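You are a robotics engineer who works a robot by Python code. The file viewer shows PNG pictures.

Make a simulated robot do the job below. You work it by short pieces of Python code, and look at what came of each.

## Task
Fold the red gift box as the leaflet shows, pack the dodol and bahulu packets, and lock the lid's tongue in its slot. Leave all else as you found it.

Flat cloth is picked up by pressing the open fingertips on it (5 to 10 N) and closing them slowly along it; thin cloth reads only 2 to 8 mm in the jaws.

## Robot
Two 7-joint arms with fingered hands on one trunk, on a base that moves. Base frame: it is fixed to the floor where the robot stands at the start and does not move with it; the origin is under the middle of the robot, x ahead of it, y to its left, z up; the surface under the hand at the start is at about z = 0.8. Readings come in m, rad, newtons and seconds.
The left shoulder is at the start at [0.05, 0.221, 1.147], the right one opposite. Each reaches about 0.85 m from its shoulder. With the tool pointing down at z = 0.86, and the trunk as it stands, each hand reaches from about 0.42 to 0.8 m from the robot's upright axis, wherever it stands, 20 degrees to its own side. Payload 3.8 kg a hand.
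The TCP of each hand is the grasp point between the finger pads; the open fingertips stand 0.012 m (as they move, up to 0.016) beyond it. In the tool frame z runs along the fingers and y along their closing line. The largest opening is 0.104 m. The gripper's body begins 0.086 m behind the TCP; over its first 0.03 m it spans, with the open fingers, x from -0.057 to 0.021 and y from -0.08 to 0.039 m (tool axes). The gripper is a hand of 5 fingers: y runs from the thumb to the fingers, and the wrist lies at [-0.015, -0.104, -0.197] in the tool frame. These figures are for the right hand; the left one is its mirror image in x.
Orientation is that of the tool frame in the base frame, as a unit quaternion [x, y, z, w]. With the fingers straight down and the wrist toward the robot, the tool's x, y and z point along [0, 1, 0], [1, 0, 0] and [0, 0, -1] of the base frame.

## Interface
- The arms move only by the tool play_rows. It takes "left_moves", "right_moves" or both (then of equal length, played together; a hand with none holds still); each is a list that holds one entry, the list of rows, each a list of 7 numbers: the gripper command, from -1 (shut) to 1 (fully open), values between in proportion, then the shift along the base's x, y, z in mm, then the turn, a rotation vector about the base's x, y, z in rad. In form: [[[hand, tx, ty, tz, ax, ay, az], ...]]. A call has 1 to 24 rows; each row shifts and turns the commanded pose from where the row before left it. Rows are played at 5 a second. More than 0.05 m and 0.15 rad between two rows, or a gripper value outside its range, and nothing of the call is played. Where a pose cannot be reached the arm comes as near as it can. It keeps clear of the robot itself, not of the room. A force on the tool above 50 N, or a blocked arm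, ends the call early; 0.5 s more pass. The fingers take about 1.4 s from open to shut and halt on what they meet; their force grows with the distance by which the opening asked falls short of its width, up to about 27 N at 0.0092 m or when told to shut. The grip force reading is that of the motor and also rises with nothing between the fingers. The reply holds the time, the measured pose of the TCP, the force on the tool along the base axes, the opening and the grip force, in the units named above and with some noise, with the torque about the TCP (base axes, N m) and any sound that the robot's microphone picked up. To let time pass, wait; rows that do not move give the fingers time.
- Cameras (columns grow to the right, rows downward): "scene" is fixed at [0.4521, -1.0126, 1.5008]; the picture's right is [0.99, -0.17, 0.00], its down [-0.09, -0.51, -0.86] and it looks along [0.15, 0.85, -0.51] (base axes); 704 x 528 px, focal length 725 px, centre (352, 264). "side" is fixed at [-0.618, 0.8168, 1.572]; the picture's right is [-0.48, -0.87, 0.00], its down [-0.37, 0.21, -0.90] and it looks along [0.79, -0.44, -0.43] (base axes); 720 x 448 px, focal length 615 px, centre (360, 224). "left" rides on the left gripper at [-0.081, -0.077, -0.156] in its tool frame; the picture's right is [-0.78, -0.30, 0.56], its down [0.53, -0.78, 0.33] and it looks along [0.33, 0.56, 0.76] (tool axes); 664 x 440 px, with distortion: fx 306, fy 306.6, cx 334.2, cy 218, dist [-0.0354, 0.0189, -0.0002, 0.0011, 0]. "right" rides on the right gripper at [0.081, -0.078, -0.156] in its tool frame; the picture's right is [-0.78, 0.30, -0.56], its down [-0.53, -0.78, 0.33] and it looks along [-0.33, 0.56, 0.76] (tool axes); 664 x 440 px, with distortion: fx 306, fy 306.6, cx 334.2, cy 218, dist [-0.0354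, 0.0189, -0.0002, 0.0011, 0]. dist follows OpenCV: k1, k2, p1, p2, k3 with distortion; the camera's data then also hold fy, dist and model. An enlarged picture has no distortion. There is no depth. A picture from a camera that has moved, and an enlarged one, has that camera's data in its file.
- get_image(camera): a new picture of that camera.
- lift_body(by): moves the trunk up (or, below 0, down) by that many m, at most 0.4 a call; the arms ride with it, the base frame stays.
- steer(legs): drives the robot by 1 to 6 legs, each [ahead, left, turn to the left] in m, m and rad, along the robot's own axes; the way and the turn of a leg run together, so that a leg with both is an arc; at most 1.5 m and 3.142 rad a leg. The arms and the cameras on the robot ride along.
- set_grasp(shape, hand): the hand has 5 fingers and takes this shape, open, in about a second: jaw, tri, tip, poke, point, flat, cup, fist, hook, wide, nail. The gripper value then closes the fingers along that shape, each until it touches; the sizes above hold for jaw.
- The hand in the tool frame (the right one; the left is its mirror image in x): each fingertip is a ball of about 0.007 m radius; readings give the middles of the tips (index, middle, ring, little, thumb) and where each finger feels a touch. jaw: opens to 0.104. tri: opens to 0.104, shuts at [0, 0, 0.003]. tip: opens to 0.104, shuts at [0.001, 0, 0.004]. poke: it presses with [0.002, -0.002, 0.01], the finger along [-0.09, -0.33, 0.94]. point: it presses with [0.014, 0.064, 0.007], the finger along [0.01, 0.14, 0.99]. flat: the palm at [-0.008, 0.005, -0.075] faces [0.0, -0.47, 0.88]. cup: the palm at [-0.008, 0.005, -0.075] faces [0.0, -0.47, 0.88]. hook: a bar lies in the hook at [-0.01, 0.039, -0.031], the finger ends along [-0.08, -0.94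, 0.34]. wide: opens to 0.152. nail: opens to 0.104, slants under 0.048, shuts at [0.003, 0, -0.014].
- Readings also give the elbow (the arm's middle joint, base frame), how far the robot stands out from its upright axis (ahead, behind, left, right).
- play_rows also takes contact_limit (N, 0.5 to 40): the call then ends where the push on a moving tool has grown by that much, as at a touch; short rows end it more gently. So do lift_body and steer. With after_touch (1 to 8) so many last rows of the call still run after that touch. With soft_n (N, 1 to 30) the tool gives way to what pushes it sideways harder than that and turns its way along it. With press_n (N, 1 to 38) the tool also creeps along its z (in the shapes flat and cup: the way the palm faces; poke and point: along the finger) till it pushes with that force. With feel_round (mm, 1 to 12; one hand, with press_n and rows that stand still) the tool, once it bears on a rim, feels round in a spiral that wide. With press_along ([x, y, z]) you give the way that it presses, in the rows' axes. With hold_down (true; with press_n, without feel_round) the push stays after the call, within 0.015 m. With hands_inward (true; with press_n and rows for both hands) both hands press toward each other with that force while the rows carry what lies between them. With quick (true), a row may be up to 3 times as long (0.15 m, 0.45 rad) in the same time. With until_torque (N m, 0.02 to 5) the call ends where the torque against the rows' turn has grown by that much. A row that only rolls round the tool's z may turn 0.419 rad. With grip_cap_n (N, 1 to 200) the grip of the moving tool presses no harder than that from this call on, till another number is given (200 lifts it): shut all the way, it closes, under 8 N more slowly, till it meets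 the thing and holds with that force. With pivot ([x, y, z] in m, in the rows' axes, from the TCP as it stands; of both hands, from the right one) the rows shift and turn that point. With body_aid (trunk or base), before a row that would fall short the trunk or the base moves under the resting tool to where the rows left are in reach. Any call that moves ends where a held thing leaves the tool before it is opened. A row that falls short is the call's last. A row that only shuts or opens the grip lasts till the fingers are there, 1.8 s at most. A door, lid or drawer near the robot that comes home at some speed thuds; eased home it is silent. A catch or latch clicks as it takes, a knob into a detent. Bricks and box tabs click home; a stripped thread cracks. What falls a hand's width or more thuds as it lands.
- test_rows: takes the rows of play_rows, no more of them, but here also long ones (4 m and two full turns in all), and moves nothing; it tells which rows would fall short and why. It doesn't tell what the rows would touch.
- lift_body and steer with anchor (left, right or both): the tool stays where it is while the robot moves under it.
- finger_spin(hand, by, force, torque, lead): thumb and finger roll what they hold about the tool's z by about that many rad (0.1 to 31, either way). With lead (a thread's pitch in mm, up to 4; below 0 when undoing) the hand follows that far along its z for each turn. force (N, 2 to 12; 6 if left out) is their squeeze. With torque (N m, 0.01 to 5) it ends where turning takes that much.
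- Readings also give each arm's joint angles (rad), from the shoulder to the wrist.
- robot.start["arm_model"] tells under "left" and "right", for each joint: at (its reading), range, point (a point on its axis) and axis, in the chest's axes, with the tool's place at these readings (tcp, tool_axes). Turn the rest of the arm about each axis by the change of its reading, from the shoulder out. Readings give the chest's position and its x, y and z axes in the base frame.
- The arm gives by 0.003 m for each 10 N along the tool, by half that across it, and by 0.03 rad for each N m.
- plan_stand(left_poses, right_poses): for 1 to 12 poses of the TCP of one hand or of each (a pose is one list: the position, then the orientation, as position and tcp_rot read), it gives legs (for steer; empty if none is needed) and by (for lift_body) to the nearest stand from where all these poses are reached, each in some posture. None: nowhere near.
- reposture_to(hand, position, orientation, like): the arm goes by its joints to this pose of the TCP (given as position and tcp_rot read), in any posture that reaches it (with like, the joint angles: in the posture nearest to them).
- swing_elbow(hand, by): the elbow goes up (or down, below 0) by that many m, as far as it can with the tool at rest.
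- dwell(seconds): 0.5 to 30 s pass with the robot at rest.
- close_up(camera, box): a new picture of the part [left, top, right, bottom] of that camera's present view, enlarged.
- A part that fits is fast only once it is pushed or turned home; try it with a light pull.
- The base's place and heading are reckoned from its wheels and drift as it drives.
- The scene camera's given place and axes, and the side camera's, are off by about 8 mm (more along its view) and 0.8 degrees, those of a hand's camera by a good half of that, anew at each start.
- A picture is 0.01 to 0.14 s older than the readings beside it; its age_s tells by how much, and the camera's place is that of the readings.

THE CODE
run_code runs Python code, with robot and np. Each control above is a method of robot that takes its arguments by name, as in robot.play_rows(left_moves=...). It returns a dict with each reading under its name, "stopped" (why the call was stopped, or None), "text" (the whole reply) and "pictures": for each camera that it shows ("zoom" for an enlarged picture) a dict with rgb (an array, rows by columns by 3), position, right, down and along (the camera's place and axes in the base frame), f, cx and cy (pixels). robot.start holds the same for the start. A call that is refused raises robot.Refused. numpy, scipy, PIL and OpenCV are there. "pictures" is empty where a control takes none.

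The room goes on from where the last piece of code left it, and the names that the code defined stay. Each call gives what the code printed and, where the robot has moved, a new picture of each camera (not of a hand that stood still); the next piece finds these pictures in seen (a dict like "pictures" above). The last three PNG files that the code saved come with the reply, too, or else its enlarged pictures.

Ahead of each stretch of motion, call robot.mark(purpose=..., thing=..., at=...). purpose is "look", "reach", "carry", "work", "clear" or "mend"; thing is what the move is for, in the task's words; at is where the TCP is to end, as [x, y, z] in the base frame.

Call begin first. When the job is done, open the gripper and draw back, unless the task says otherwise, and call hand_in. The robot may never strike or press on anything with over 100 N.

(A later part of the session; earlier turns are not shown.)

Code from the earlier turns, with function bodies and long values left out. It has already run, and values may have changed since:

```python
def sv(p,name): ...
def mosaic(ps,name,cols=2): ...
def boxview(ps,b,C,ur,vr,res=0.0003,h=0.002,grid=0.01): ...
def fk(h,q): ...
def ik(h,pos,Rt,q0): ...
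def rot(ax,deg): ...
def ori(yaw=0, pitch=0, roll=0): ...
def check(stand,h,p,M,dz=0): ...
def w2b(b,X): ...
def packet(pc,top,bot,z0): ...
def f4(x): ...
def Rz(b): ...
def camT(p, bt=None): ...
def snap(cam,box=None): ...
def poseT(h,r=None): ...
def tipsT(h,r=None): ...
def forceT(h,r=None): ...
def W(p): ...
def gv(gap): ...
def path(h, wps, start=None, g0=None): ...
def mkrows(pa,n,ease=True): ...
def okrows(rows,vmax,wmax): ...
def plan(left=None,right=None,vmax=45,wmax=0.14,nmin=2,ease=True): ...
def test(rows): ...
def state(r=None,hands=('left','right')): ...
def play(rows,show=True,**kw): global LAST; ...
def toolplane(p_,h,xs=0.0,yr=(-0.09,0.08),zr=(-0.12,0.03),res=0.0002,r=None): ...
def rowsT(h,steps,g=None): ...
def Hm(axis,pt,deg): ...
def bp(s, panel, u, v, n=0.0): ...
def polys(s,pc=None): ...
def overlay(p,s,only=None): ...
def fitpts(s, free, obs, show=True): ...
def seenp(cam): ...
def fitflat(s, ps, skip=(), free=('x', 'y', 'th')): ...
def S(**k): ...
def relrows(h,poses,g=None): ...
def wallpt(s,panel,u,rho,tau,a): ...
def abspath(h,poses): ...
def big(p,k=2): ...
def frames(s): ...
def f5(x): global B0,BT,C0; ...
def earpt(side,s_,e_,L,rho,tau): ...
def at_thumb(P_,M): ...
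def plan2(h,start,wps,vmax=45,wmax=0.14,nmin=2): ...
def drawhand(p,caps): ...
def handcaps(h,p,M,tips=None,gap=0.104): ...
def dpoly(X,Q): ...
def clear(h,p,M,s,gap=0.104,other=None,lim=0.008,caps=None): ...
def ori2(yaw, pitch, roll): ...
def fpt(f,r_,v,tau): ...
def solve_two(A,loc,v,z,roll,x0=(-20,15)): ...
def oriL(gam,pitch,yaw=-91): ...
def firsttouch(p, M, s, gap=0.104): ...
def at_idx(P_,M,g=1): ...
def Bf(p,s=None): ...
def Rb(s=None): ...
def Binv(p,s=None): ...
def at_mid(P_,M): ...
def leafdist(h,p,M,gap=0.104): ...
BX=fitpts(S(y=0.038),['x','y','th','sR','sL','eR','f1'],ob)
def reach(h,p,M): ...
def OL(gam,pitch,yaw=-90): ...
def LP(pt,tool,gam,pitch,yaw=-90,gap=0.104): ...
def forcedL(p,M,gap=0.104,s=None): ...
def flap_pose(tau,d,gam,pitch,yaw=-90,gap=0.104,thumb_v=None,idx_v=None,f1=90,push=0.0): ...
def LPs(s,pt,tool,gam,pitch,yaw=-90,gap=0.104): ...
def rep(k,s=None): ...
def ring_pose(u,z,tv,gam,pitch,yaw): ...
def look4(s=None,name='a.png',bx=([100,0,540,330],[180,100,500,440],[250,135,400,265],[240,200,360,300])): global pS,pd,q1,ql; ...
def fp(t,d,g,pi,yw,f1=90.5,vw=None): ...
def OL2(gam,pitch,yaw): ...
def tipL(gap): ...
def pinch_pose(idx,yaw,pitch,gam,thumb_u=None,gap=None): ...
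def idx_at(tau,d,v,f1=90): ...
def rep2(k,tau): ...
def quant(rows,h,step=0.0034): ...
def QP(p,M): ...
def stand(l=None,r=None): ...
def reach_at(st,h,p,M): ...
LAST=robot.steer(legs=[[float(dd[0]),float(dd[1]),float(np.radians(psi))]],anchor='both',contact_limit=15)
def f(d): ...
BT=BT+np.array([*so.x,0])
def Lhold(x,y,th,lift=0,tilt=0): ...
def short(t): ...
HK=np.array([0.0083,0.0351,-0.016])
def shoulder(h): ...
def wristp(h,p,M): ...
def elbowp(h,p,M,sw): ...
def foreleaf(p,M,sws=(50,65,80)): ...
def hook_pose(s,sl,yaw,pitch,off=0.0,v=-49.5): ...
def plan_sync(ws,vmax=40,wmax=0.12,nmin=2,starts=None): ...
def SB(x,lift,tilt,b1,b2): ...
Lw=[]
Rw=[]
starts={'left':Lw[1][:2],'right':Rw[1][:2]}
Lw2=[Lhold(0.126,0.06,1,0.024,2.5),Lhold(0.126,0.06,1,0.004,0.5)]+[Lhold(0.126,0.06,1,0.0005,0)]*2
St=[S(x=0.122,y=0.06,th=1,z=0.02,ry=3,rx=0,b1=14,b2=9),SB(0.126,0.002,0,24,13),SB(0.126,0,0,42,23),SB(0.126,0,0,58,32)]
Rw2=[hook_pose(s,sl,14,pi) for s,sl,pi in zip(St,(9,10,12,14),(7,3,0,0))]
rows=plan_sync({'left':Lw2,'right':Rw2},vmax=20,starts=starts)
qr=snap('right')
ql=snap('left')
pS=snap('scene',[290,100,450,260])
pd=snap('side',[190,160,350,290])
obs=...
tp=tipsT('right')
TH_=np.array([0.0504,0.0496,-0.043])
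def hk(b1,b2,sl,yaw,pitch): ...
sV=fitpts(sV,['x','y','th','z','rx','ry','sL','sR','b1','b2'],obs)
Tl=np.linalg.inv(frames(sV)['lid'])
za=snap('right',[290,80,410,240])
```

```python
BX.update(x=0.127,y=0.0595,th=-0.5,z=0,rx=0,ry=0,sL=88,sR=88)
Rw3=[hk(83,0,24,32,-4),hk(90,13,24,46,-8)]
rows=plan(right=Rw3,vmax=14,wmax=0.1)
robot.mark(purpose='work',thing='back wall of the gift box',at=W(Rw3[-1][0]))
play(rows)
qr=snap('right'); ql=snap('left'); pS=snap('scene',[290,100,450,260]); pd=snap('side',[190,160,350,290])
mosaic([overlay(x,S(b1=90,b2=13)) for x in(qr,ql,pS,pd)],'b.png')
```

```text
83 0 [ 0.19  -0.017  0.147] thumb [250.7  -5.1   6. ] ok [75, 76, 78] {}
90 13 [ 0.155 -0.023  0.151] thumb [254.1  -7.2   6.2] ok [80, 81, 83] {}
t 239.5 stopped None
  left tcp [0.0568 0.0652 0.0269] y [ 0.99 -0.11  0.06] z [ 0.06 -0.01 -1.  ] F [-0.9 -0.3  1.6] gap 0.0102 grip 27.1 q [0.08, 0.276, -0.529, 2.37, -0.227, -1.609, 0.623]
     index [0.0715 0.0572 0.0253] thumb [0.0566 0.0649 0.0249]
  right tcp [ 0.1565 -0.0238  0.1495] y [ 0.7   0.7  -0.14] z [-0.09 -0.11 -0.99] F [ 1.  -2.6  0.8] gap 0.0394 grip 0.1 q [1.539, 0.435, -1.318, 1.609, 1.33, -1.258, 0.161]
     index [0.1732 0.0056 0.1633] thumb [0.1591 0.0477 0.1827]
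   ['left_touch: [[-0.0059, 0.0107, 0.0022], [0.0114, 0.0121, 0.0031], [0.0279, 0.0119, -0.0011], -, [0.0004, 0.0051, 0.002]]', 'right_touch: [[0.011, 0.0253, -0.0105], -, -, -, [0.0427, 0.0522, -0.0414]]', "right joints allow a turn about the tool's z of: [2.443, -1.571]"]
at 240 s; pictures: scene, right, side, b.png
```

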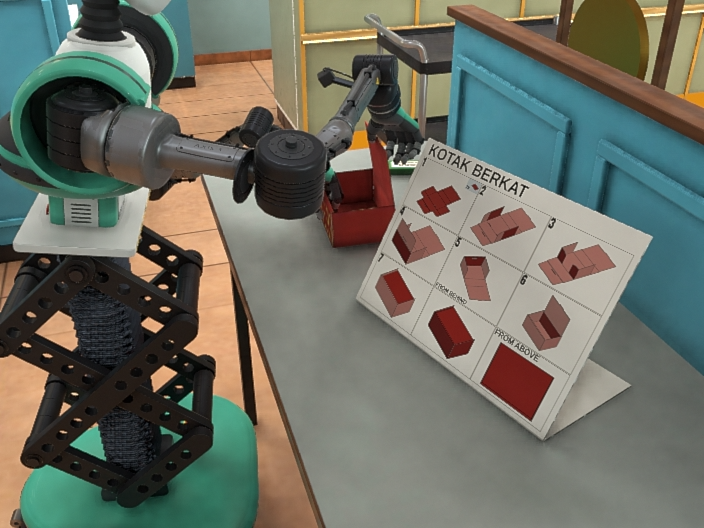

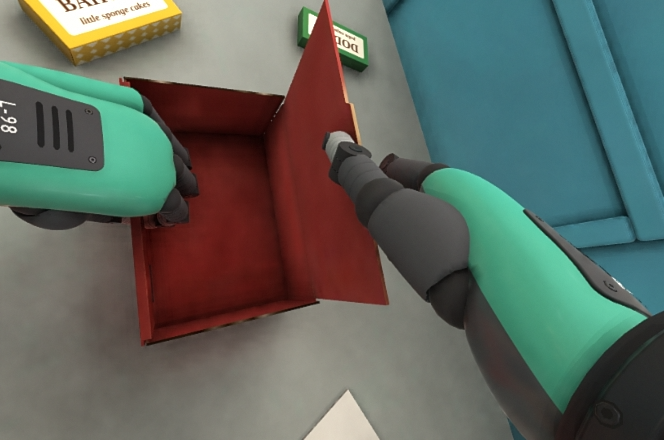

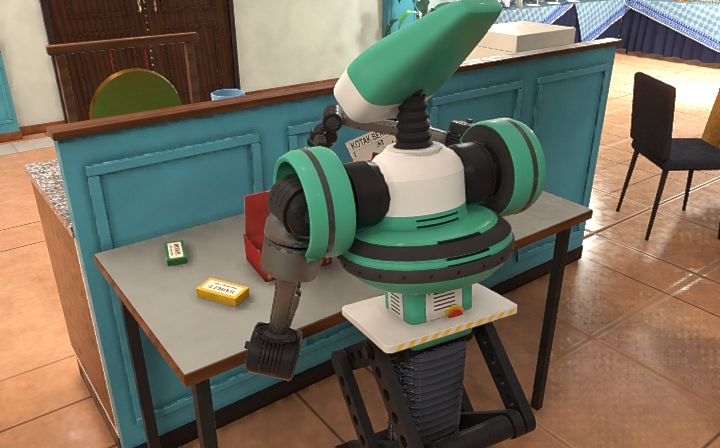

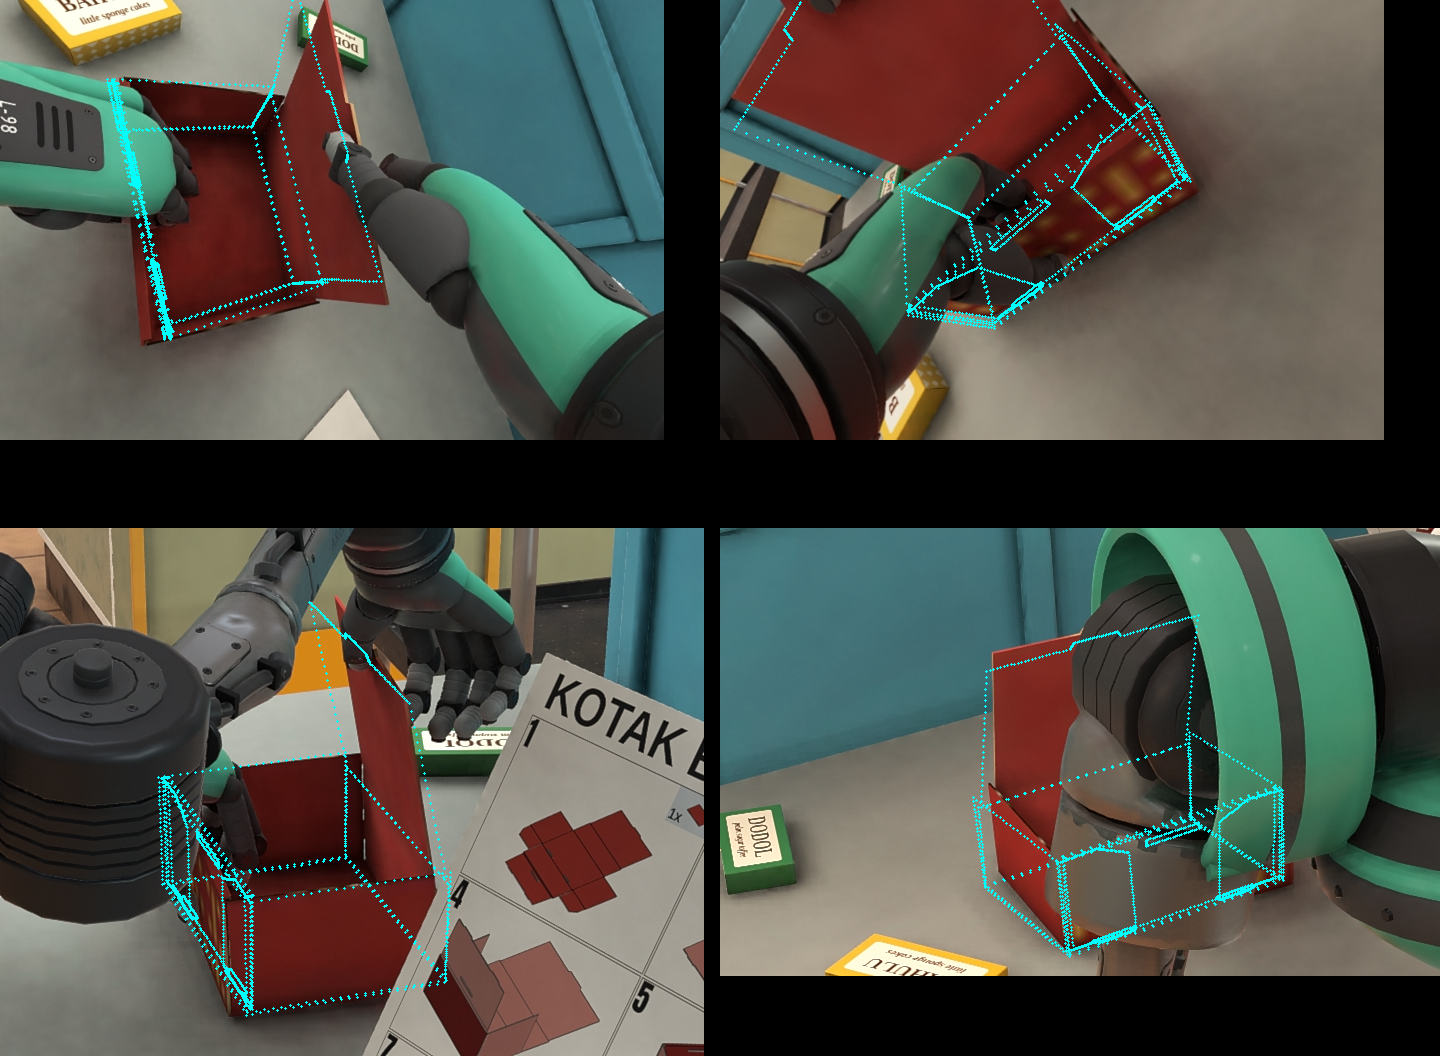

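```python
obs=[(qr,'lid',250,-87.6,389,304),(qr,'back',130,-90.6,317,299),(qr,'sL',62.5,166.2,284,96),(qr,'front',-138,-91.5,141,344),(qr,'front',-138,91.5,120,78),(ql,'lid',250,87.6,13,96),(ql,'front',-62.5,-91.5,477,190),(ql,'sR',62.5,-166.2,353,8),(pS,'front',-62.5,-91.5,232,489),(pS,'sL',62.5,166.2,362,225),(pd,'lid',250,87.6,272,124)]
sV=fitpts(S(th=-7,b1=90,b2=10),['x','y','th','z','ry','b1','b2'],obs); BX.update(sV); BX.update(z=0,ry=0)
vi=((np.linalg.inv(frames(sV)['lid'])@[*tipsT('right')[0],1])[:3]*1000); print(vi)
def hk2(b1,b2,sl,yaw,pitch): return hook_pose(S(b1=b1,b2=b2),sl,yaw,pitch,v=vi[1])
A=hk2(77,7,20,44,-4); B=hk2(66,4,8,38,0); C=(B[0]+[-0.005,-0.003,0.035],ori(28,0),1); D=(np.array([0.14,-0.04,0.225]),ori(18,0),1); E=(np.array([0.06,-0.095,0.22]),ori(10,0),1)
Rw=[A,B,C,D,E]
for k in Rw: print(k[0].round(3),foreleaf(*k[:2]),leafdist('right',*k[:2]))
rows=plan(right=Rw,vmax=35,wmax=0.12); test(rows)
DOD=np.array([0.341,0.264,0]); sO=S(b1=55,b2=4)
p,M=poseT('left'); g=gv(0.045); g2=gv(0.075)
Lw=[(p+[0.003,0,0.04],M,g),(p+[0.006,0.008,0.08],M,g),(np.array([0.125,0.19,0.125]),oriL(5,0,-50),g2),(np.array([0.235,0.262,0.115]),oriL(14,0,-92),g2),(DOD+[-0.025,0.008,0.075],oriL(20,0,-108),g2)]
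pa=path('left',Lw)
for t in np.linspace(0,pa[0][-1],14):
    pp=pa[1](t); MM=pa[2](t).as_matrix(); print(pp.round(3),clear('left',pp,MM,sO,gap=0.075 if pp[2]>0.1 else 0.045,lim=0.012),elbowp('left',pp,MM,24)[0].round(3))
test(plan(left=Lw))
```

```text
{'x': 0.1265, 'y': 0.0529, 'th': -6.7751, 'z': 0.0029, 'ry': -2.7422, 'b1': 88.0787, 'b2': 9.2428} res mm [-0.6  0.3  0.   0.3  0.6  0.4  1.6  0.   0.7  1.6  0.2 -0.2  1.1  1.1
 -1.2  0.4 -1.3 -0.2 -1.3 -1.6 -0.8 -0.3]
[220.9551 -41.4962  -3.9874]
[ 0.194 -0.028  0.15 ] [63, 64, 67] ('wrist', 76)
[ 0.231 -0.03   0.148] [48, 49, 51] ('wrist', 67)
[ 0.226 -0.033  0.183] [75, 77, 80] ('wrist', 85)
[ 0.14  -0.04   0.225] [155, 158, 162] ('palm', 94)
[ 0.06  -0.095  0.22 ] [208, 211, 213] ('little0', 56)
13 rows: every row is in reach
right fingertips at the last pose, as now bent (base frame): [[0.677, 0.152, 1.039], [0.69, 0.138, 1.031], [0.69, 0.119, 1.036], [0.686, 0.098, 1.051], [0.682, 0.196, 1.062]]
[0.057 0.065 0.027] {'index1/strip': 7, 'index1/inner': 7, 'little1/strip': 9, 'index0/inner': 9, 'little0/inner': 9, 'little1/inner': 9, 'little0/strip': 10, 'ring0/inner': 10, 'middle0/inner': 10, 'ring1/strip': 11, 'ring1/inner': 11, 'little0/eL': 11} [-0.208  0.347  0.074]
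[0.061 0.066 0.081] {} [-0.178  0.327  0.075]
[0.066 0.08  0.111] {} [-0.167  0.324  0.078]
[0.075 0.102 0.117] {} [-0.173  0.335  0.079]
[0.088 0.13  0.121] {} [-0.177  0.346  0.082]
[0.103 0.158 0.124] {} [-0.175  0.355  0.086]
[0.119 0.182 0.125] {} [-0.166  0.362  0.092]
[0.136 0.202 0.125] {} [-0.156  0.368  0.099]
[0.155 0.22  0.124] {} [-0.145  0.374  0.107]
[0.177 0.237 0.122] {} [-0.13   0.378  0.117]
[0.202 0.251 0.119] {} [-0.11   0.38   0.131]
[0.231 0.261 0.115] {} [-0.086  0.378  0.15 ]
[0.269 0.268 0.102] {} [-0.061  0.371  0.172]
[0.316 0.272 0.075] {} [-0.025  0.354  0.211]
17 rows: every row is in reach
left fingertips at the last pose, as now bent (base frame): [[0.842, 0.521, 0.871], [0.859, 0.518, 0.876], [0.873, 0.515, 0.886], [0.883, 0.512, 0.901], [0.851, 0.536, 0.873]]
at 240 s; pictures: scene, side
```

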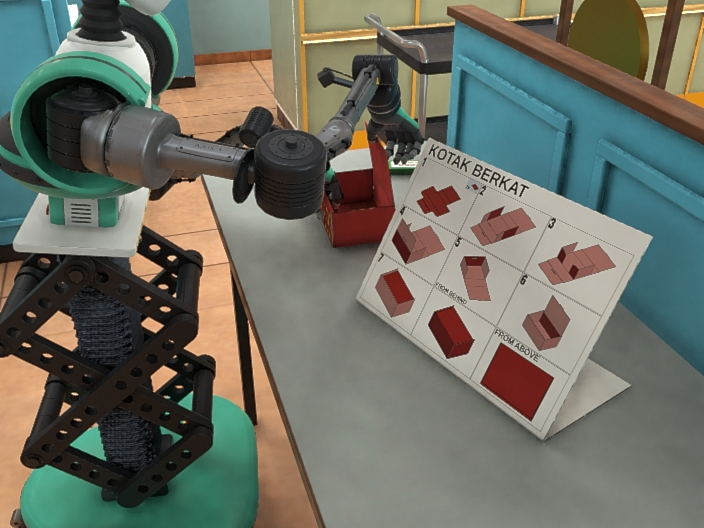

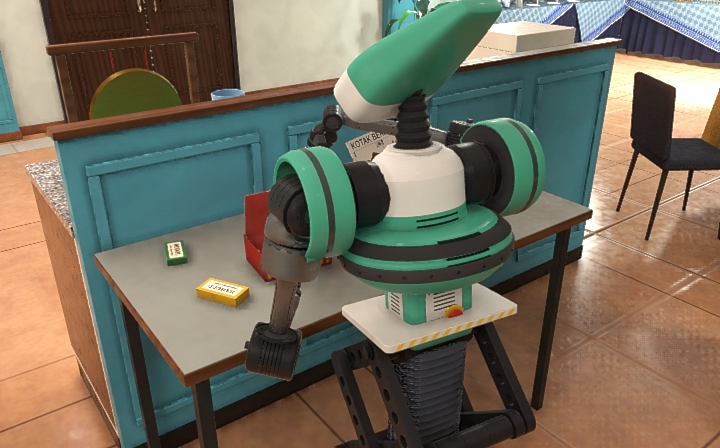

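```python
robot.mark(purpose='clear',thing='lid of the gift box',at=W(E[0]))
play(rows)
print('elbows',[w2b(BT,LAST[h+'_elbow'])[0].round(3) for h in('left','right')])
qr=snap('right'); ql=snap('left'); pS=snap('scene',[290,100,450,260]); pd=snap('side',[190,160,350,290])
mosaic([overlay(x,sO) for x in(qr,ql,pS,pd)],'b.png')
```

```text
t 242.6 stopped None
  left tcp [0.0571 0.065  0.0265] y [ 0.99 -0.1   0.06] z [ 0.06 -0.   -1.  ] F [0.8 0.5 2.1] gap 0.0098 grip 27.3 q [0.08, 0.272, -0.532, 2.363, -0.236, -1.607, 0.63]
     index [0.0736 0.0577 0.0248] thumb [0.0577 0.0636 0.0246]
  right tcp [ 0.0586 -0.0942  0.2205] y [ 0.98  0.18 -0.01] z [-0.01 -0.   -1.  ] F [ 0.3 -0.8  0.2] gap 0.0401 grip 0.0 q [1.611, 0.822, -1.236, 2.244, 1.134, -1.482, 1.011]
     index [ 0.0898 -0.081   0.2373] thumb [ 0.0967 -0.0375  0.2627]
   ['left_touch: [[-0.0067, 0.0124, 0.0017], [0.0096, 0.0118, 0.0027], [0.0278, 0.0098, -0.0013], -, [-0.0005, 0.006, 0.0015]]', "right joints allow a turn about the tool's z of: [2.618, -3.665]"]
elbows [array([-0.245,  0.312,  0.059]), array([-0.174, -0.418,  0.332])]
at 243 s; pictures: scene, right, side, b.png
```

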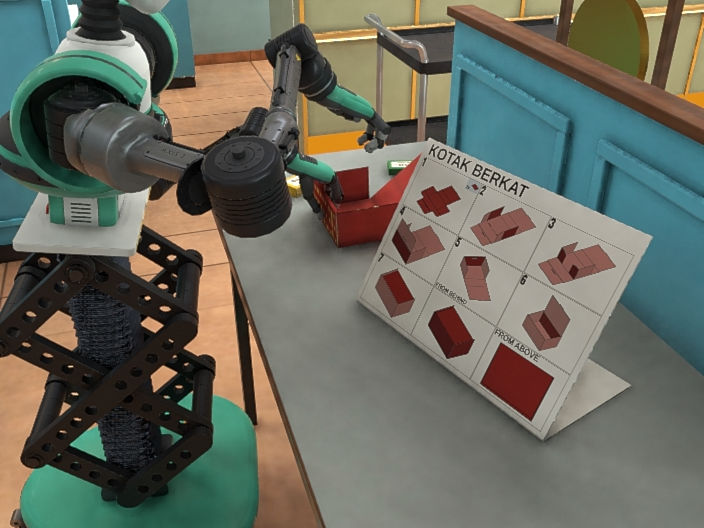

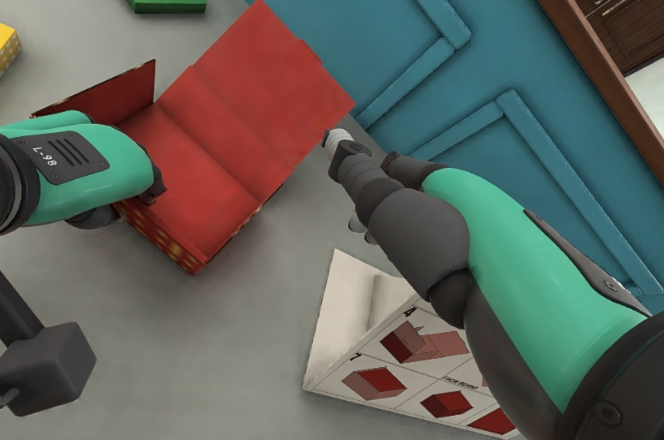

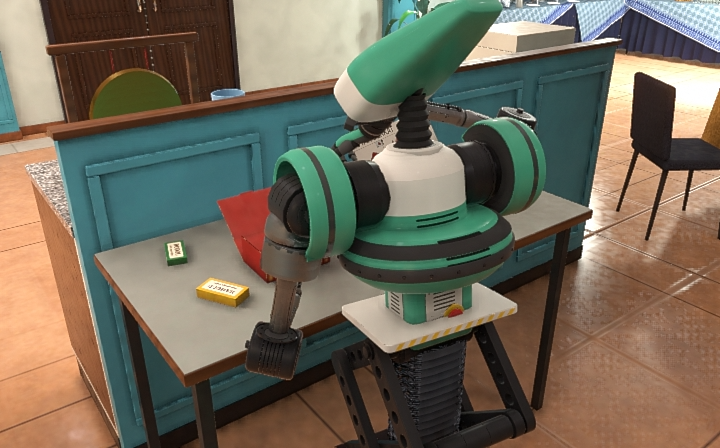

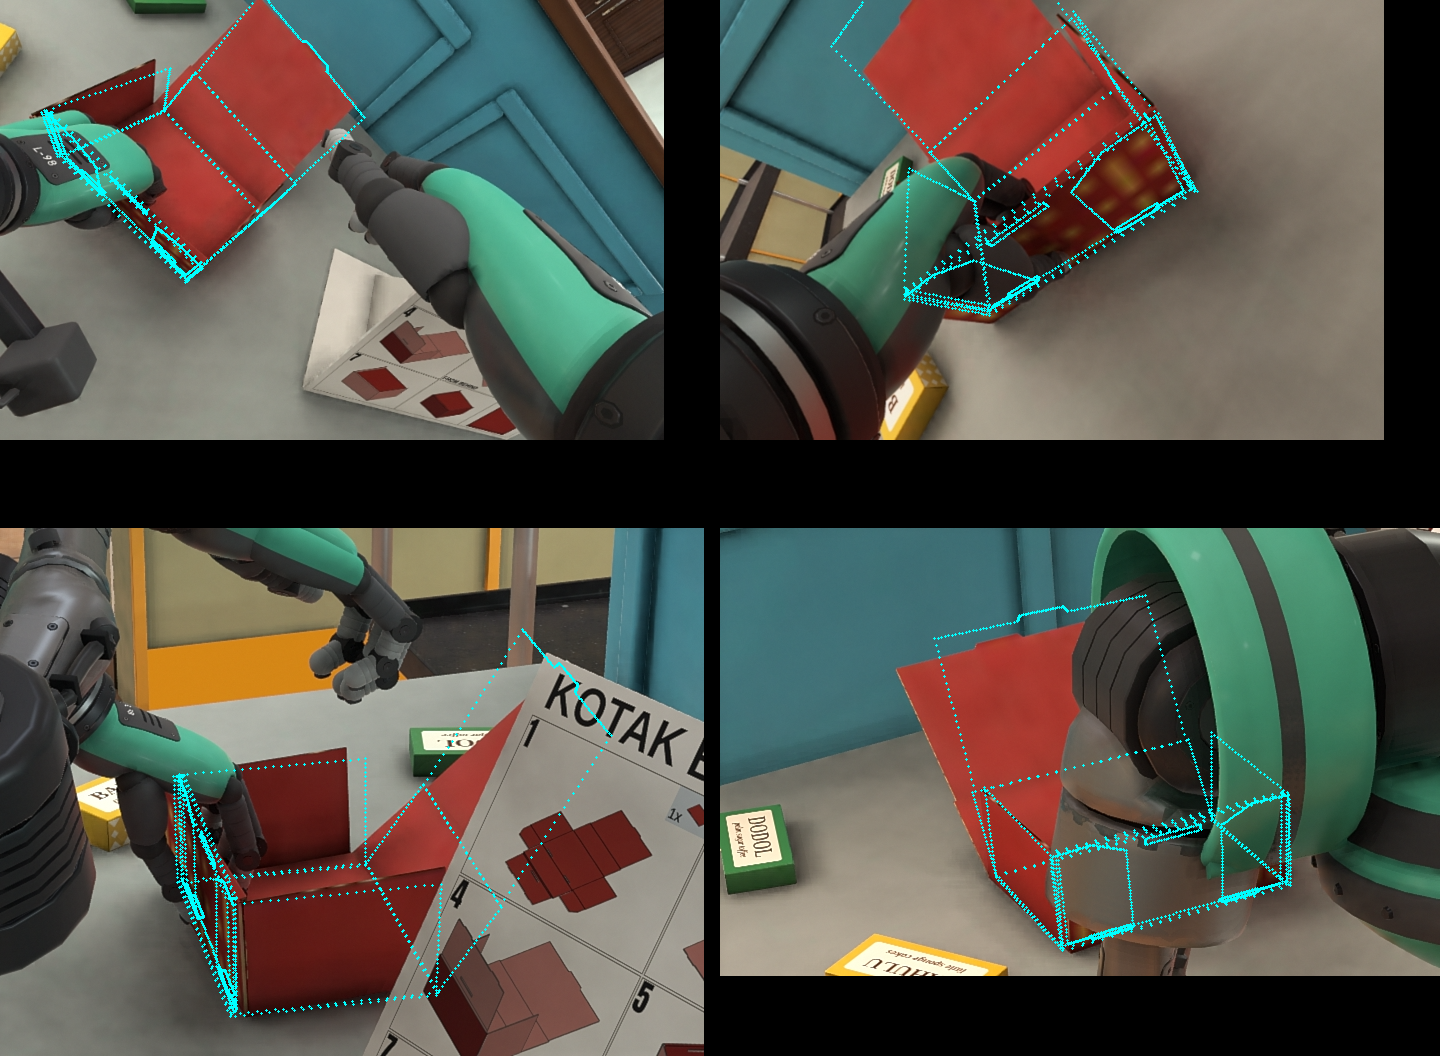

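```python
obs=[(qr,'lid',250,-87.6,355,105),(qr,'sL',62.5,166.2,154,60),(qr,'front',-62.5,-91.5,192,275),(ql,'lid',250,87.6,144,71),(ql,'front',-62.5,-91.5,473,184),(ql,'sR',62.5,-166.2,339,15),(ql,'front',-62.5,91.5,272,321),(pS,'front',-62.5,-91.5,245,486),(pS,'sL',62.5,166.2,346,220),(pd,'lid',250,87.6,176,141)]
sV=fitpts(S(th=-3,b1=45,b2=2),['x','y','th','z','ry','b1','b2'],obs); BX.update(sV); BX.update(z=0,ry=0); sO=dict(BX)
robot.mark(purpose='reach',thing='dodol packet',at=W(poseT('left')[0]))
LAST=robot.swing_elbow(hand='left',by=0.06); state(hands=('left',)); print(w2b(BT,LAST['left_elbow'])[0].round(3))
p,M=poseT('left')
Lw=[(p+[0.003,0,0.04],M,g),(p+[0.006,0.008,0.08],M,g),(np.array([0.125,0.195,0.125]),oriL(5,0,-50),g2),(np.array([0.235,0.268,0.115]),oriL(14,0,-92),g2),(DOD+[-0.025,0.008,0.075],oriL(20,0,-108),g2)]
pa=path('left',Lw)
print([clear('left',pa[1](t),pa[2](t).as_matrix(),sO,gap=0.075,lim=0.02) for t in np.linspace(0,pa[0][-1],14)[2:]])
rows=plan(left=Lw,vmax=42); 
for r in rows['left']: r[0]=max(r[0],g)
rows['left']=[[g,0,0,0,0,0,0]]+rows['left']; rows=quant(rows,'left'); test(rows)
```

```text
{'x': 0.1279, 'y': 0.0575, 'th': -2.0835, 'z': 0.0017, 'ry': -2.6915, 'b1': 29.228, 'b2': 11.1613} res mm [ 0.1  0.1  1.2  0.8 -0.8  2.  -0.6 -0.4 -1.8 -0.9 -1.8 -0.6 -0.1  0.6
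 -0.6  1.8  0.3 -0.3 -0.5  1. ]
t 243.7 stopped None
  left tcp [0.0562 0.0647 0.0265] y [ 0.99 -0.1   0.06] z [ 0.06 -0.01 -1.  ] F [ 0.6 -0.3  3. ] gap 0.0097 grip 27.7 q [0.431, 0.667, -0.84, 2.367, 0.045, -1.648, 1.087]
     index [0.0726 0.0574 0.0249] thumb [0.0567 0.0634 0.0246]
   ['left_touch: [[-0.0057, 0.0141, 0.0024], [0.0093, 0.0105, 0.0033], [0.0279, 0.0101, -0.0012], -, [-0.0015, 0.0061, 0.0016]]']
[-0.147  0.393  0.118]
[{}, {}, {}, {}, {}, {}, {}, {}, {}, {}, {}, {}]
18 rows: every row is in reach
left fingertips at the last pose, as now bent (base frame): [[0.843, 0.52, 0.871], [0.858, 0.519, 0.876], [0.874, 0.517, 0.886], [0.883, 0.514, 0.901], [0.85, 0.535, 0.873]]
at 244 s; pictures: scene, side
```

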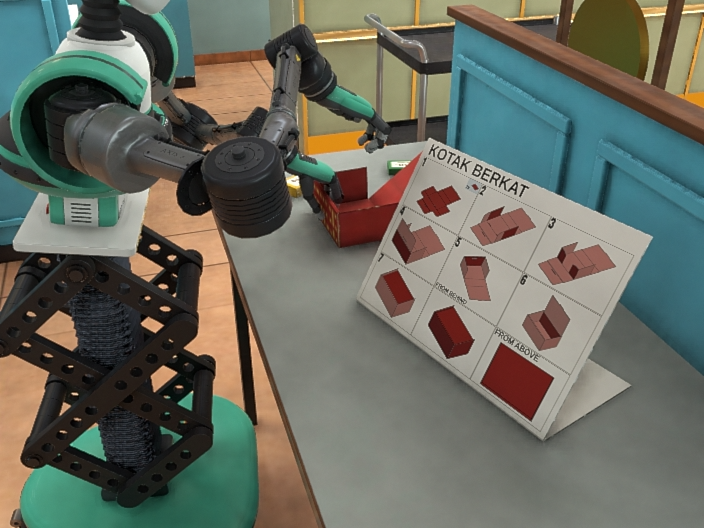

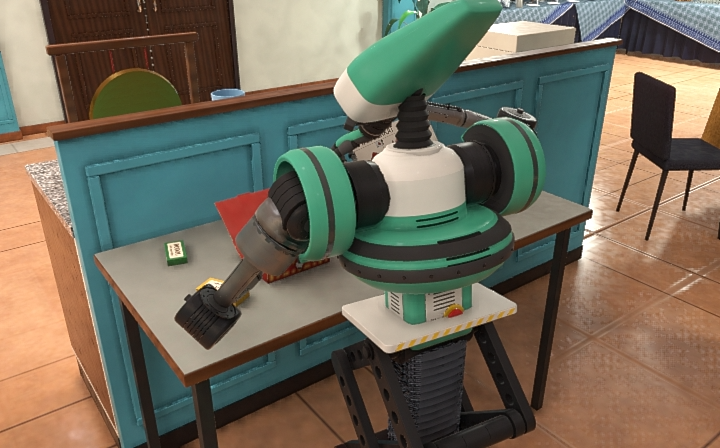

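```python
robot.mark(purpose='reach',thing='dodol packet',at=W(Lw[-1][0]))
play(rows,grip_cap_n=14)
print(w2b(BT,LAST['left_elbow'])[0].round(3))
ql=snap('left'); pd=snap('side',[150,205,230,280]); qr=snap('right')
mosaic([ql,pd],'a.png')
```

```text
t 248.9 stopped None
  left tcp [0.3177 0.2736 0.0751] y [-0.32 -0.95 -0.  ] z [ 0.32 -0.11 -0.94] F [-1.   0.1 -0.6] gap 0.0719 grip 0.1 q [1.11, 0.684, -0.461, 0.864, 1.48, -1.593, -1.901]
     index [0.2996 0.2334 0.0694] thumb [0.3331 0.3168 0.0725]
  right tcp [ 0.0585 -0.0933  0.2184] y [ 0.98  0.18 -0.01] z [-0.01 -0.   -1.  ] F [-0.3 -0.3  1.2] gap 0.0401 grip 0.1 q [1.609, 0.822, -1.236, 2.244, 1.133, -1.48, 1.011]
     index [ 0.0896 -0.0801  0.2353] thumb [ 0.0965 -0.0365  0.2606]
   ["left joints allow a turn about the tool's z of: [1.222, -5.061]"]
[-0.027  0.382  0.235]
at 249 s; pictures: scene, left, side, a.png
```

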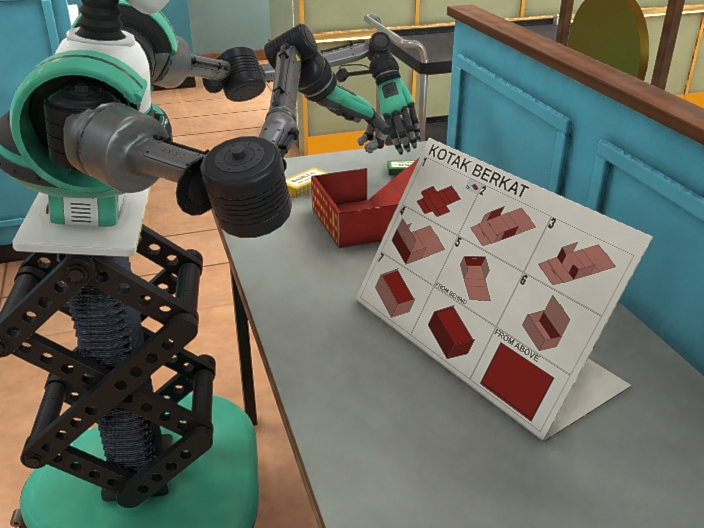

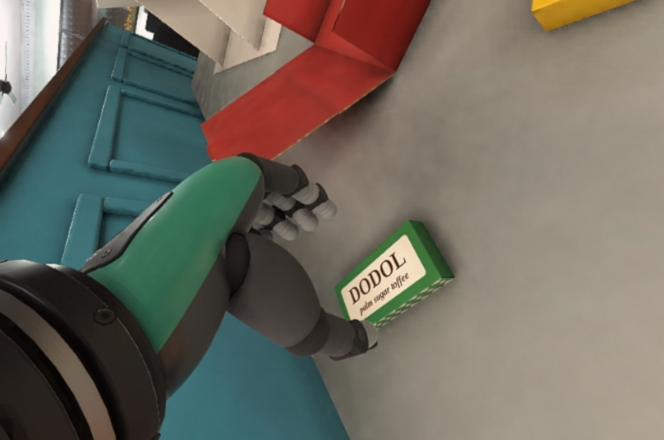

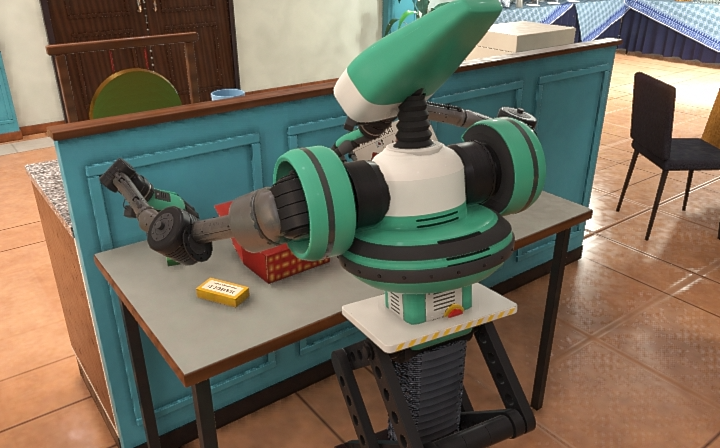

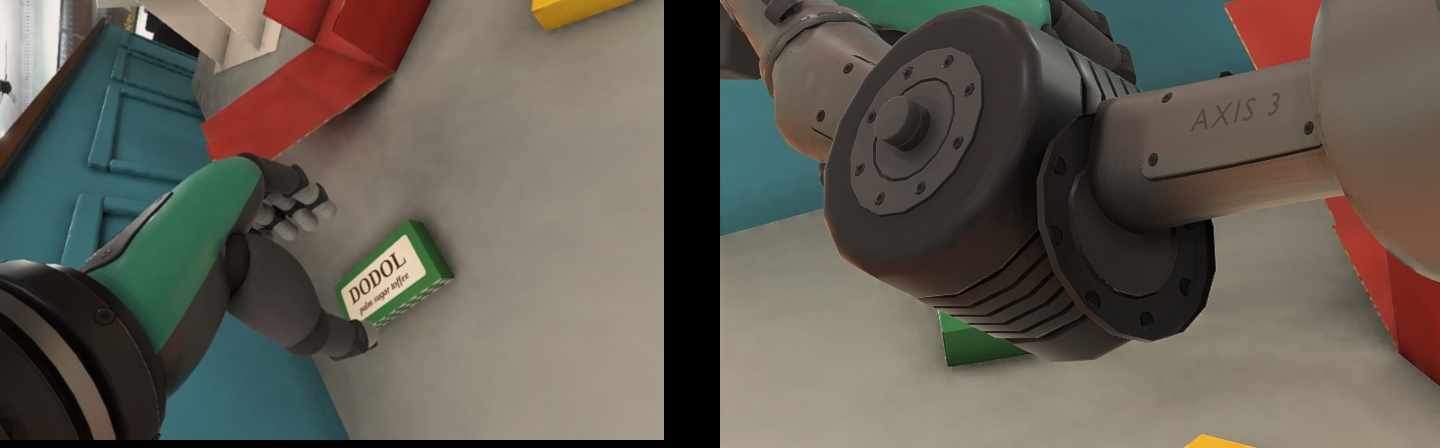

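```python
zd=snap('left',[320,205,480,345]); zq=snap('right',[10,0,380,290]); pS=snap('scene',[280,150,420,255]); pd=snap('side',[190,190,340,310])
mosaic([zd,zq,pS,pd],'a.png')
```

```text
at 249 s; pictures: a.png
```

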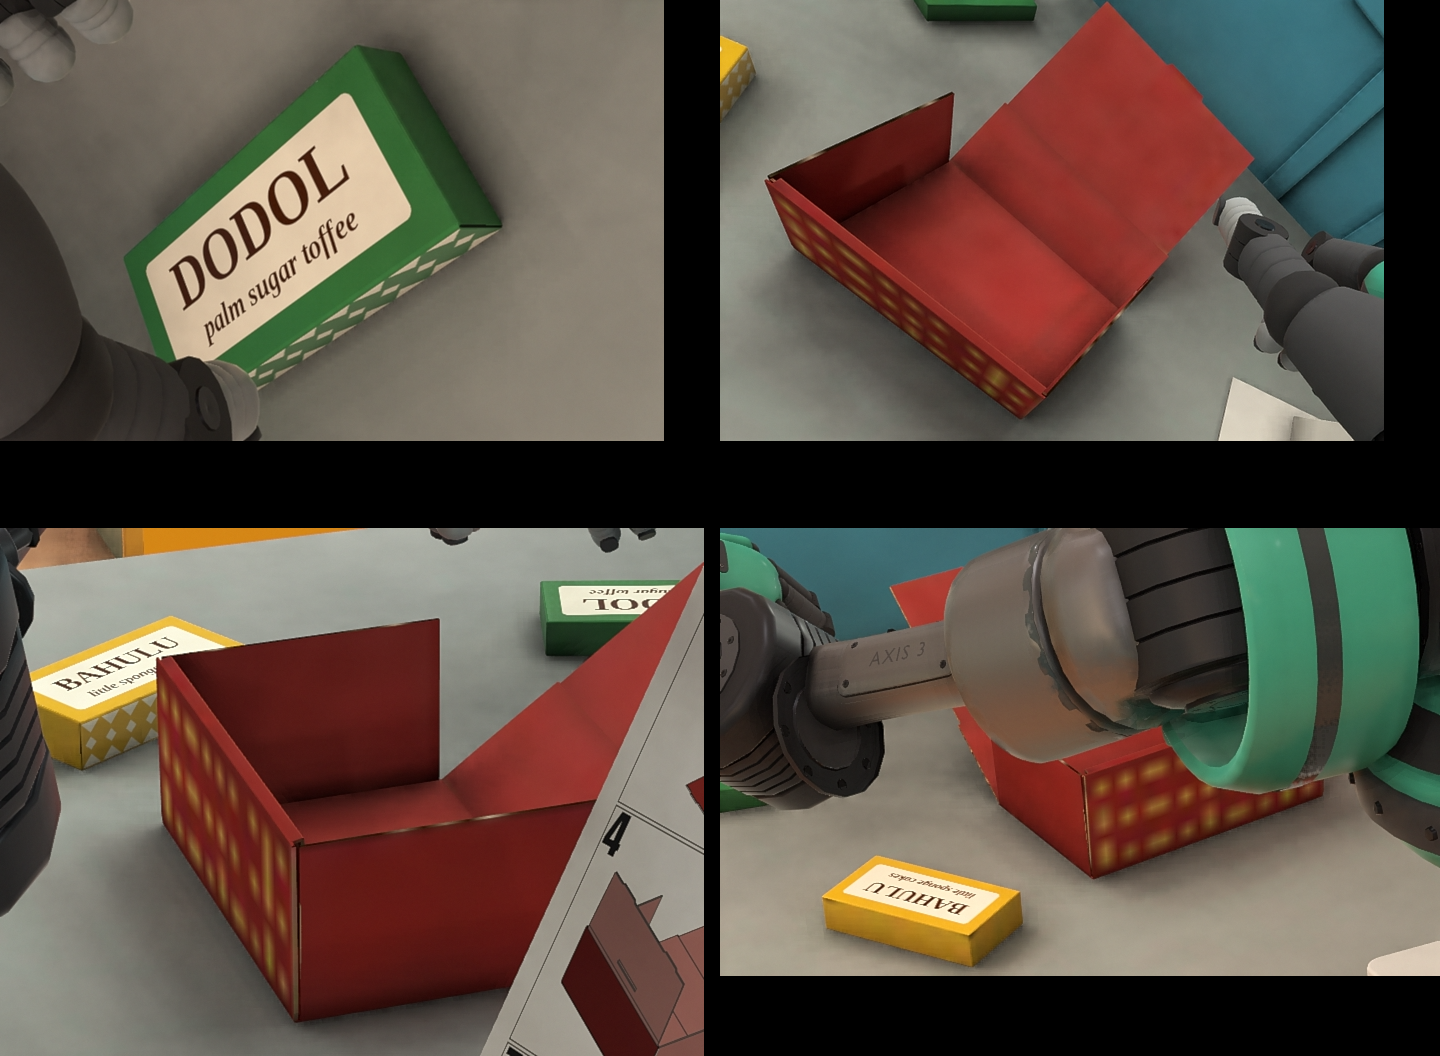

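```python
xd,res=packet(camT(zd),{0:(458,226),1:(355,45),2:(124,258)},{0:(502,226),1:(402,53)},-0.001); print(xd,res)
obs=[(zq,'front',-138,91.5,46,181),(zq,'front',-62.5,91.5,74,247),(zq,'front',-62.5,-91.5,303,417),(zq,'front',-138,-91.5,326,399),(zq,'sL',62.5,166.2,233,93),(zq,'sL',62.5,90.5,230,160),(zq,'lid',250,87.6,386,3),(zq,'lid',250,-87.6,534,159),(zq,'back',130,90.6,286,104),
(pS,'front',-62.5,-91.5,296,494),(pS,'front',-62.5,91.5,162,295),(pS,'front',-138,91.5,157,131),(pS,'sL',62.5,166.2,438,91),(pS,'sL',62.5,90.5,440,250),(pd,'front',-62.5,91.5,373,350),(pd,'lid',250,87.6,170,58)]
sV=fitpts(BX,['x','y','th','z','sL','f1','b1','b2'],obs); BX.update(sV); BX['z']=0
xb,res=packet(camT(pd),{0:(252,407),1:(300,363),2:(157,328),3:(103,370)},{0:(252,437),1:(301,393),3:(107,400)},-0.001); print(xb,res)
print(LAST['left_fingertips'])
```

```text
[ 0.3416  0.2677 -0.315   0.1045  0.0492  0.0178] [-0.3 -0.3  0.7  0.5 -0.5 -0.6  1.2 -0.2 -1.4  0.6]
{'x': 0.1267, 'y': 0.0568, 'th': 0.2141, 'z': 0.0011, 'sL': 87.1285, 'f1': 89.6337, 'b1': 33.8966, 'b2': 3.0494} res mm [ 0.5  0.8  0.8  0.7 -1.   1.2 -1.3 -1.   0.1  0.   0.3  2.7  0.1 -0.3
 -0.5 -0.9 -0.1  0.2  0.2 -1.   0.3 -1.3 -0.1 -0.4  0.6 -1.   0.1  0.8
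 -0.2 -0.3 -0.9  0.1]
[0.0825 0.2576 0.5029 0.1078 0.0553 0.0218] [-2.  -0.4 -0.3  0.  -0.7  0.7  0.3 -0.   1.1  0.1  1.4 -0.2  0.2 -0.2]
[[-0.0061, 0.0439, 0.0038], [0.0115, 0.044, 0.0038], [0.0283, 0.0448, 0.0], [0.0418, 0.0441, -0.0123], [0.0, -0.0458, 0.0028]]
at 249 s; pictures: none, as the robot has not moved
```

```python
for gam in(12,15,18):
    Mg=oriL(gam,2,-90+np.degrees(xd[2])); pg=np.array([xd[0],xd[1],0.0128])-Mg@[0.003,0,0.003]*[1,1,0]
    print(gam,pg.round(4),short(reach('left',pg,Mg)))
gam=16; yd=np.degrees(xd[2]); Mg=oriL(gam,2,-90+yd); pg=np.array([xd[0],xd[1],0.0128])-Mg@[0.003,0,0.003]*[1,1,0]
Mp=OL(gam,2,-90); pp=Bf([0.003,-0.037,0.0128+0.0025])-Mp@[0.003,0,0.003]*[1,1,0]
for dz in(0,0.03,0.06,0.09): print(dz,clear('left',pp+[0,0,dz],Mp,BX,gap=0.057,other=handcaps('right',*poseT('right'),gap=0.06),lim=0.015),short(reach('left',pp+[0,0,dz],Mp)))
```

```text
12 [0.3383 0.2689 0.0128] ('the arm is stretched', '0.021', '0.052')
15 [0.3382 0.269  0.0128] ('the arm is stretched', '0.012', '0.017')
18 [0.3381 0.269  0.0128] ok
0 {'thumb0/floor': 3, 'index0/floor': 4, 'middle0/sR': 4, 'middle1/sR': 4, 'thumb0/table': 5, 'index0/table': 6, 'middle0/floor': 7, 'ring1/sR': 7, 'ring0/sR': 7, 'middle0/table': 9, 'index0/sR': 10, 'index1/sR': 10, 'little1/sR': 13, 'little0/sR': 13} ok
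0.03 {'middle0/sR': 6, 'middle1/sR': 6, 'ring0/sR': 9, 'index0/sR': 11, 'index1/sR': 11, 'ring1/sR': 14, 'little0/sR': 14} ok
0.06 {'middle0/sR': 12, 'index0/sR': 14, 'ring0/sR': 14} ok
0.09 {} ok
at 249 s; pictures: scene, side
```

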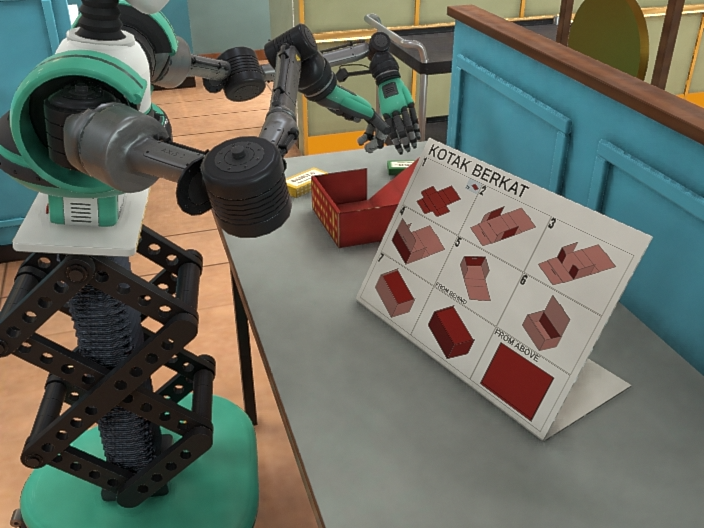

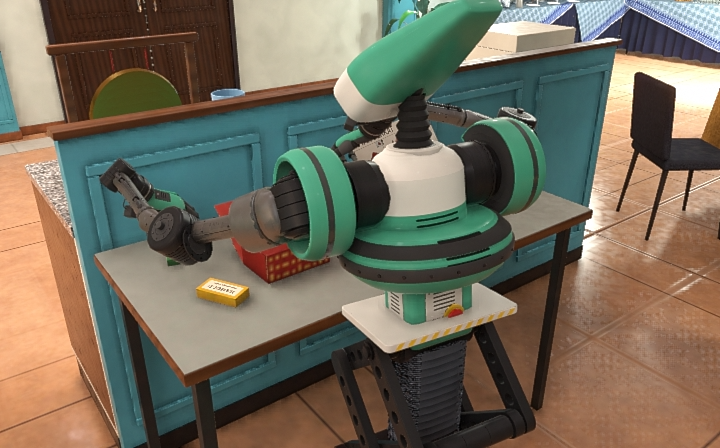

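```python
gam=20; Mg=oriL(gam,2,-90+yd); pg=np.array([xd[0],xd[1],0.0132])-Mg@[0.003,0,0.003]*[1,1,0]
rows=plan(left=[(pg+[-0.004,0.0015,0.025],Mg,g2),(pg,Mg,g2)],vmax=22)
robot.mark(purpose='reach',thing='dodol packet',at=W(pg))
play(rows)
if not LAST['stopped'] and np.linalg.norm(poseT('left')[0]-pg)<0.004: play({'left':[[-1,0,0,0,0,0,0]]},grip_cap_n=12)
print(LAST['left_fingertips'])
zd=snap('left',[250,140,520,380]); sv(zd,'a.png')
```

```text
t 250.2 stopped None
  left tcp [0.336  0.2675 0.0123] y [-0.31 -0.95  0.03] z [ 0.31 -0.14 -0.94] F [-0.9 -0.1  1.1] gap 0.0719 grip 0.1 q [1.25, 0.52, -0.496, 0.394, 1.426, -1.515, -2.178]
     index [0.318  0.2271 0.008 ] thumb [0.3512 0.3106 0.0082]
  right tcp [ 0.0588 -0.0936  0.2183] y [ 0.98  0.18 -0.01] z [-0.01 -0.   -1.  ] F [ 0.3 -0.7 -0.2] gap 0.0401 grip 0.0 q [1.609, 0.822, -1.236, 2.244, 1.133, -1.48, 1.011]
     index [ 0.09   -0.0805  0.2352] thumb [ 0.0968 -0.037   0.2607]
   ['left_touch: [-, -, -, -, [-0.0036, -0.0506, 0.011]]', "left joints allow a turn about the tool's z of: [0.0, -4.363]"]
t 251.1 stopped None
  left tcp [0.3359 0.268  0.0126] y [-0.31 -0.95  0.03] z [ 0.32 -0.13 -0.94] F [-0.2  0.2  2.1] gap 0.0527 grip 0.1 q [1.25, 0.52, -0.496, 0.394, 1.426, -1.515, -2.176]
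     index [0.3208 0.2374 0.0084] thumb [0.3469 0.2993 0.0089]
  right tcp [ 0.0586 -0.0936  0.2183] y [ 0.98  0.18 -0.01] z [-0.01 -0.   -1.  ] F [-0.8 -0.2  0.2] gap 0.0401 grip 0.0 q [1.609, 0.822, -1.236, 2.244, 1.133, -1.48, 1.011]
     index [ 0.0898 -0.0804  0.2352] thumb [ 0.0966 -0.037   0.2607]
   ['left_mean force: [-0.05, -0.08, 1.09]', 'left_touch: [[-0.0098, 0.0368, 0.0122], -, -, -, [-0.0006, -0.0289, 0.0064]]', 'right_mean force: [-0.35, 0.08, 0.08]', "left joints allow a turn about the tool's z of: [0.0, -4.363]"]
[[-0.0063, 0.0336, 0.0033], [0.0108, 0.0337, 0.0036], [0.0278, 0.0329, -0.0003], [0.042, 0.0396, -0.0107], [-0.0001, -0.0332, 0.0027]]
at 251 s; pictures: scene, left, side, a.png
```

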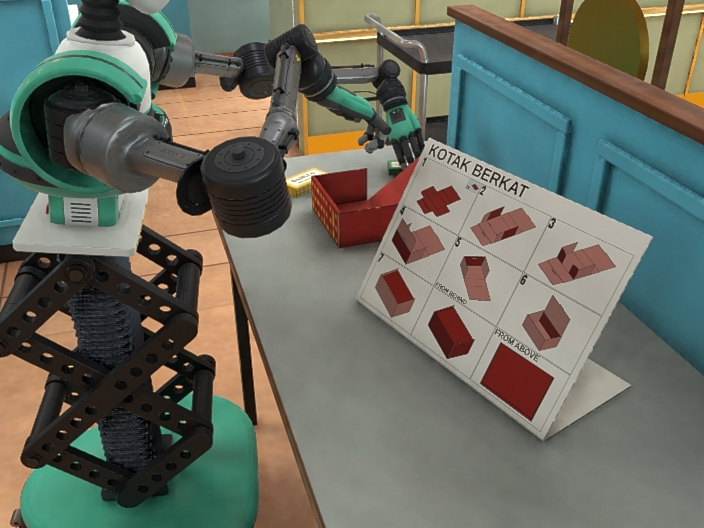

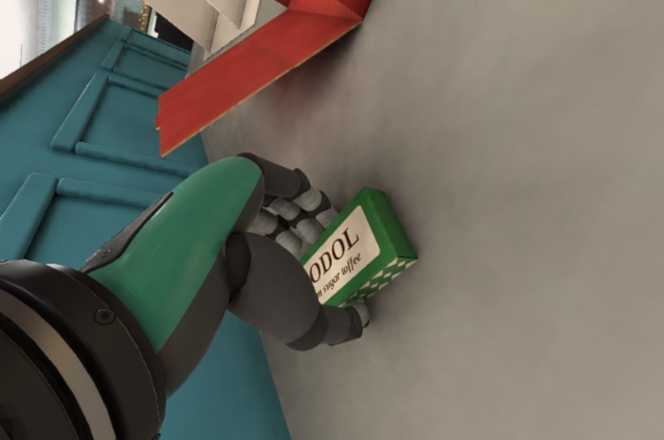

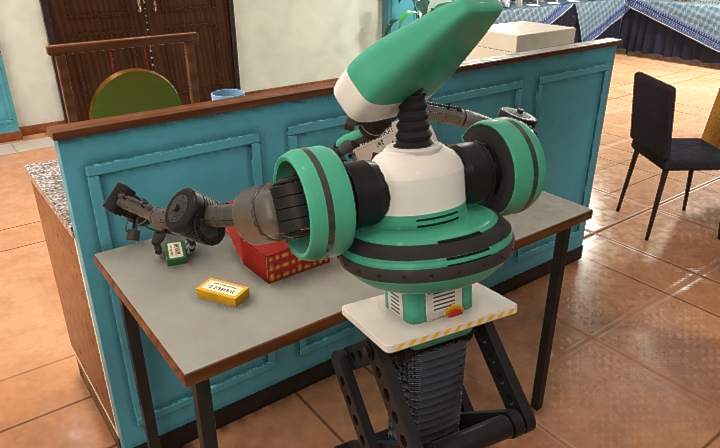

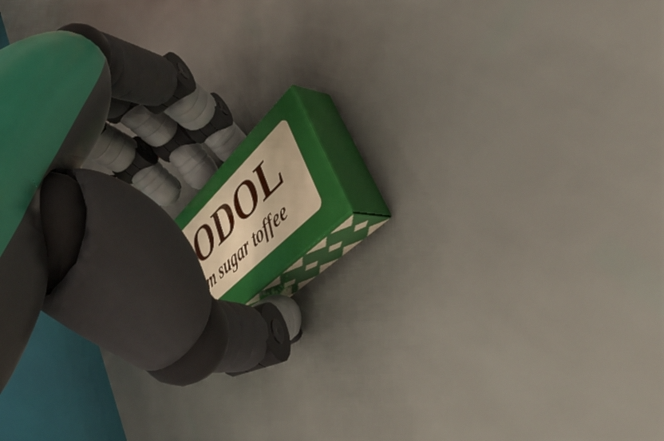

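```python
play(rowsT('left',[(0,0,1.5),(0,0,0),(0,0,0)],g=-1))
print(LAST['left_fingertips'])
zd=snap('left',[250,140,520,380]); sv(zd,'a.png')
```

```text
t 252.2 stopped None
  left tcp [0.3373 0.2684 0.0139] y [-0.32 -0.95  0.03] z [ 0.32 -0.14 -0.94] F [-1.1 -0.6  0. ] gap 0.0447 grip 12.2 q [1.248, 0.524, -0.496, 0.4, 1.424, -1.517, -2.173]
     index [0.3244 0.2427 0.0093] thumb [0.3484 0.2979 0.0099]
  right tcp [ 0.0587 -0.0934  0.2183] y [ 0.98  0.18 -0.01] z [-0.01 -0.   -1.  ] F [-1.  -0.1 -0.9] gap 0.0401 grip 0.2 q [1.609, 0.822, -1.236, 2.244, 1.133, -1.48, 1.011]
     index [ 0.0899 -0.0802  0.2352] thumb [ 0.0968 -0.0368  0.2607]
   ['left_mean force: [-0.08, 0.12, 0.31]', 'left_touch: [[-0.0061, 0.0244, 0.0034], [0.0114, 0.0242, 0.0045], [0.0258, 0.0239, 0.0066], -, [-0.0001, -0.0252, 0.003]]', 'right_mean force: [0.09, -0.18, 0.14]', "left joints allow a turn about the tool's z of: [0.0, -4.363]"]
[[-0.0058, 0.0283, 0.0037], [0.0109, 0.0283, 0.0042], [0.0279, 0.025, -0.0004], [0.0433, 0.0418, -0.0136], [0.0001, -0.0316, 0.0032]]
at 252 s; pictures: scene, left, side, a.png
```

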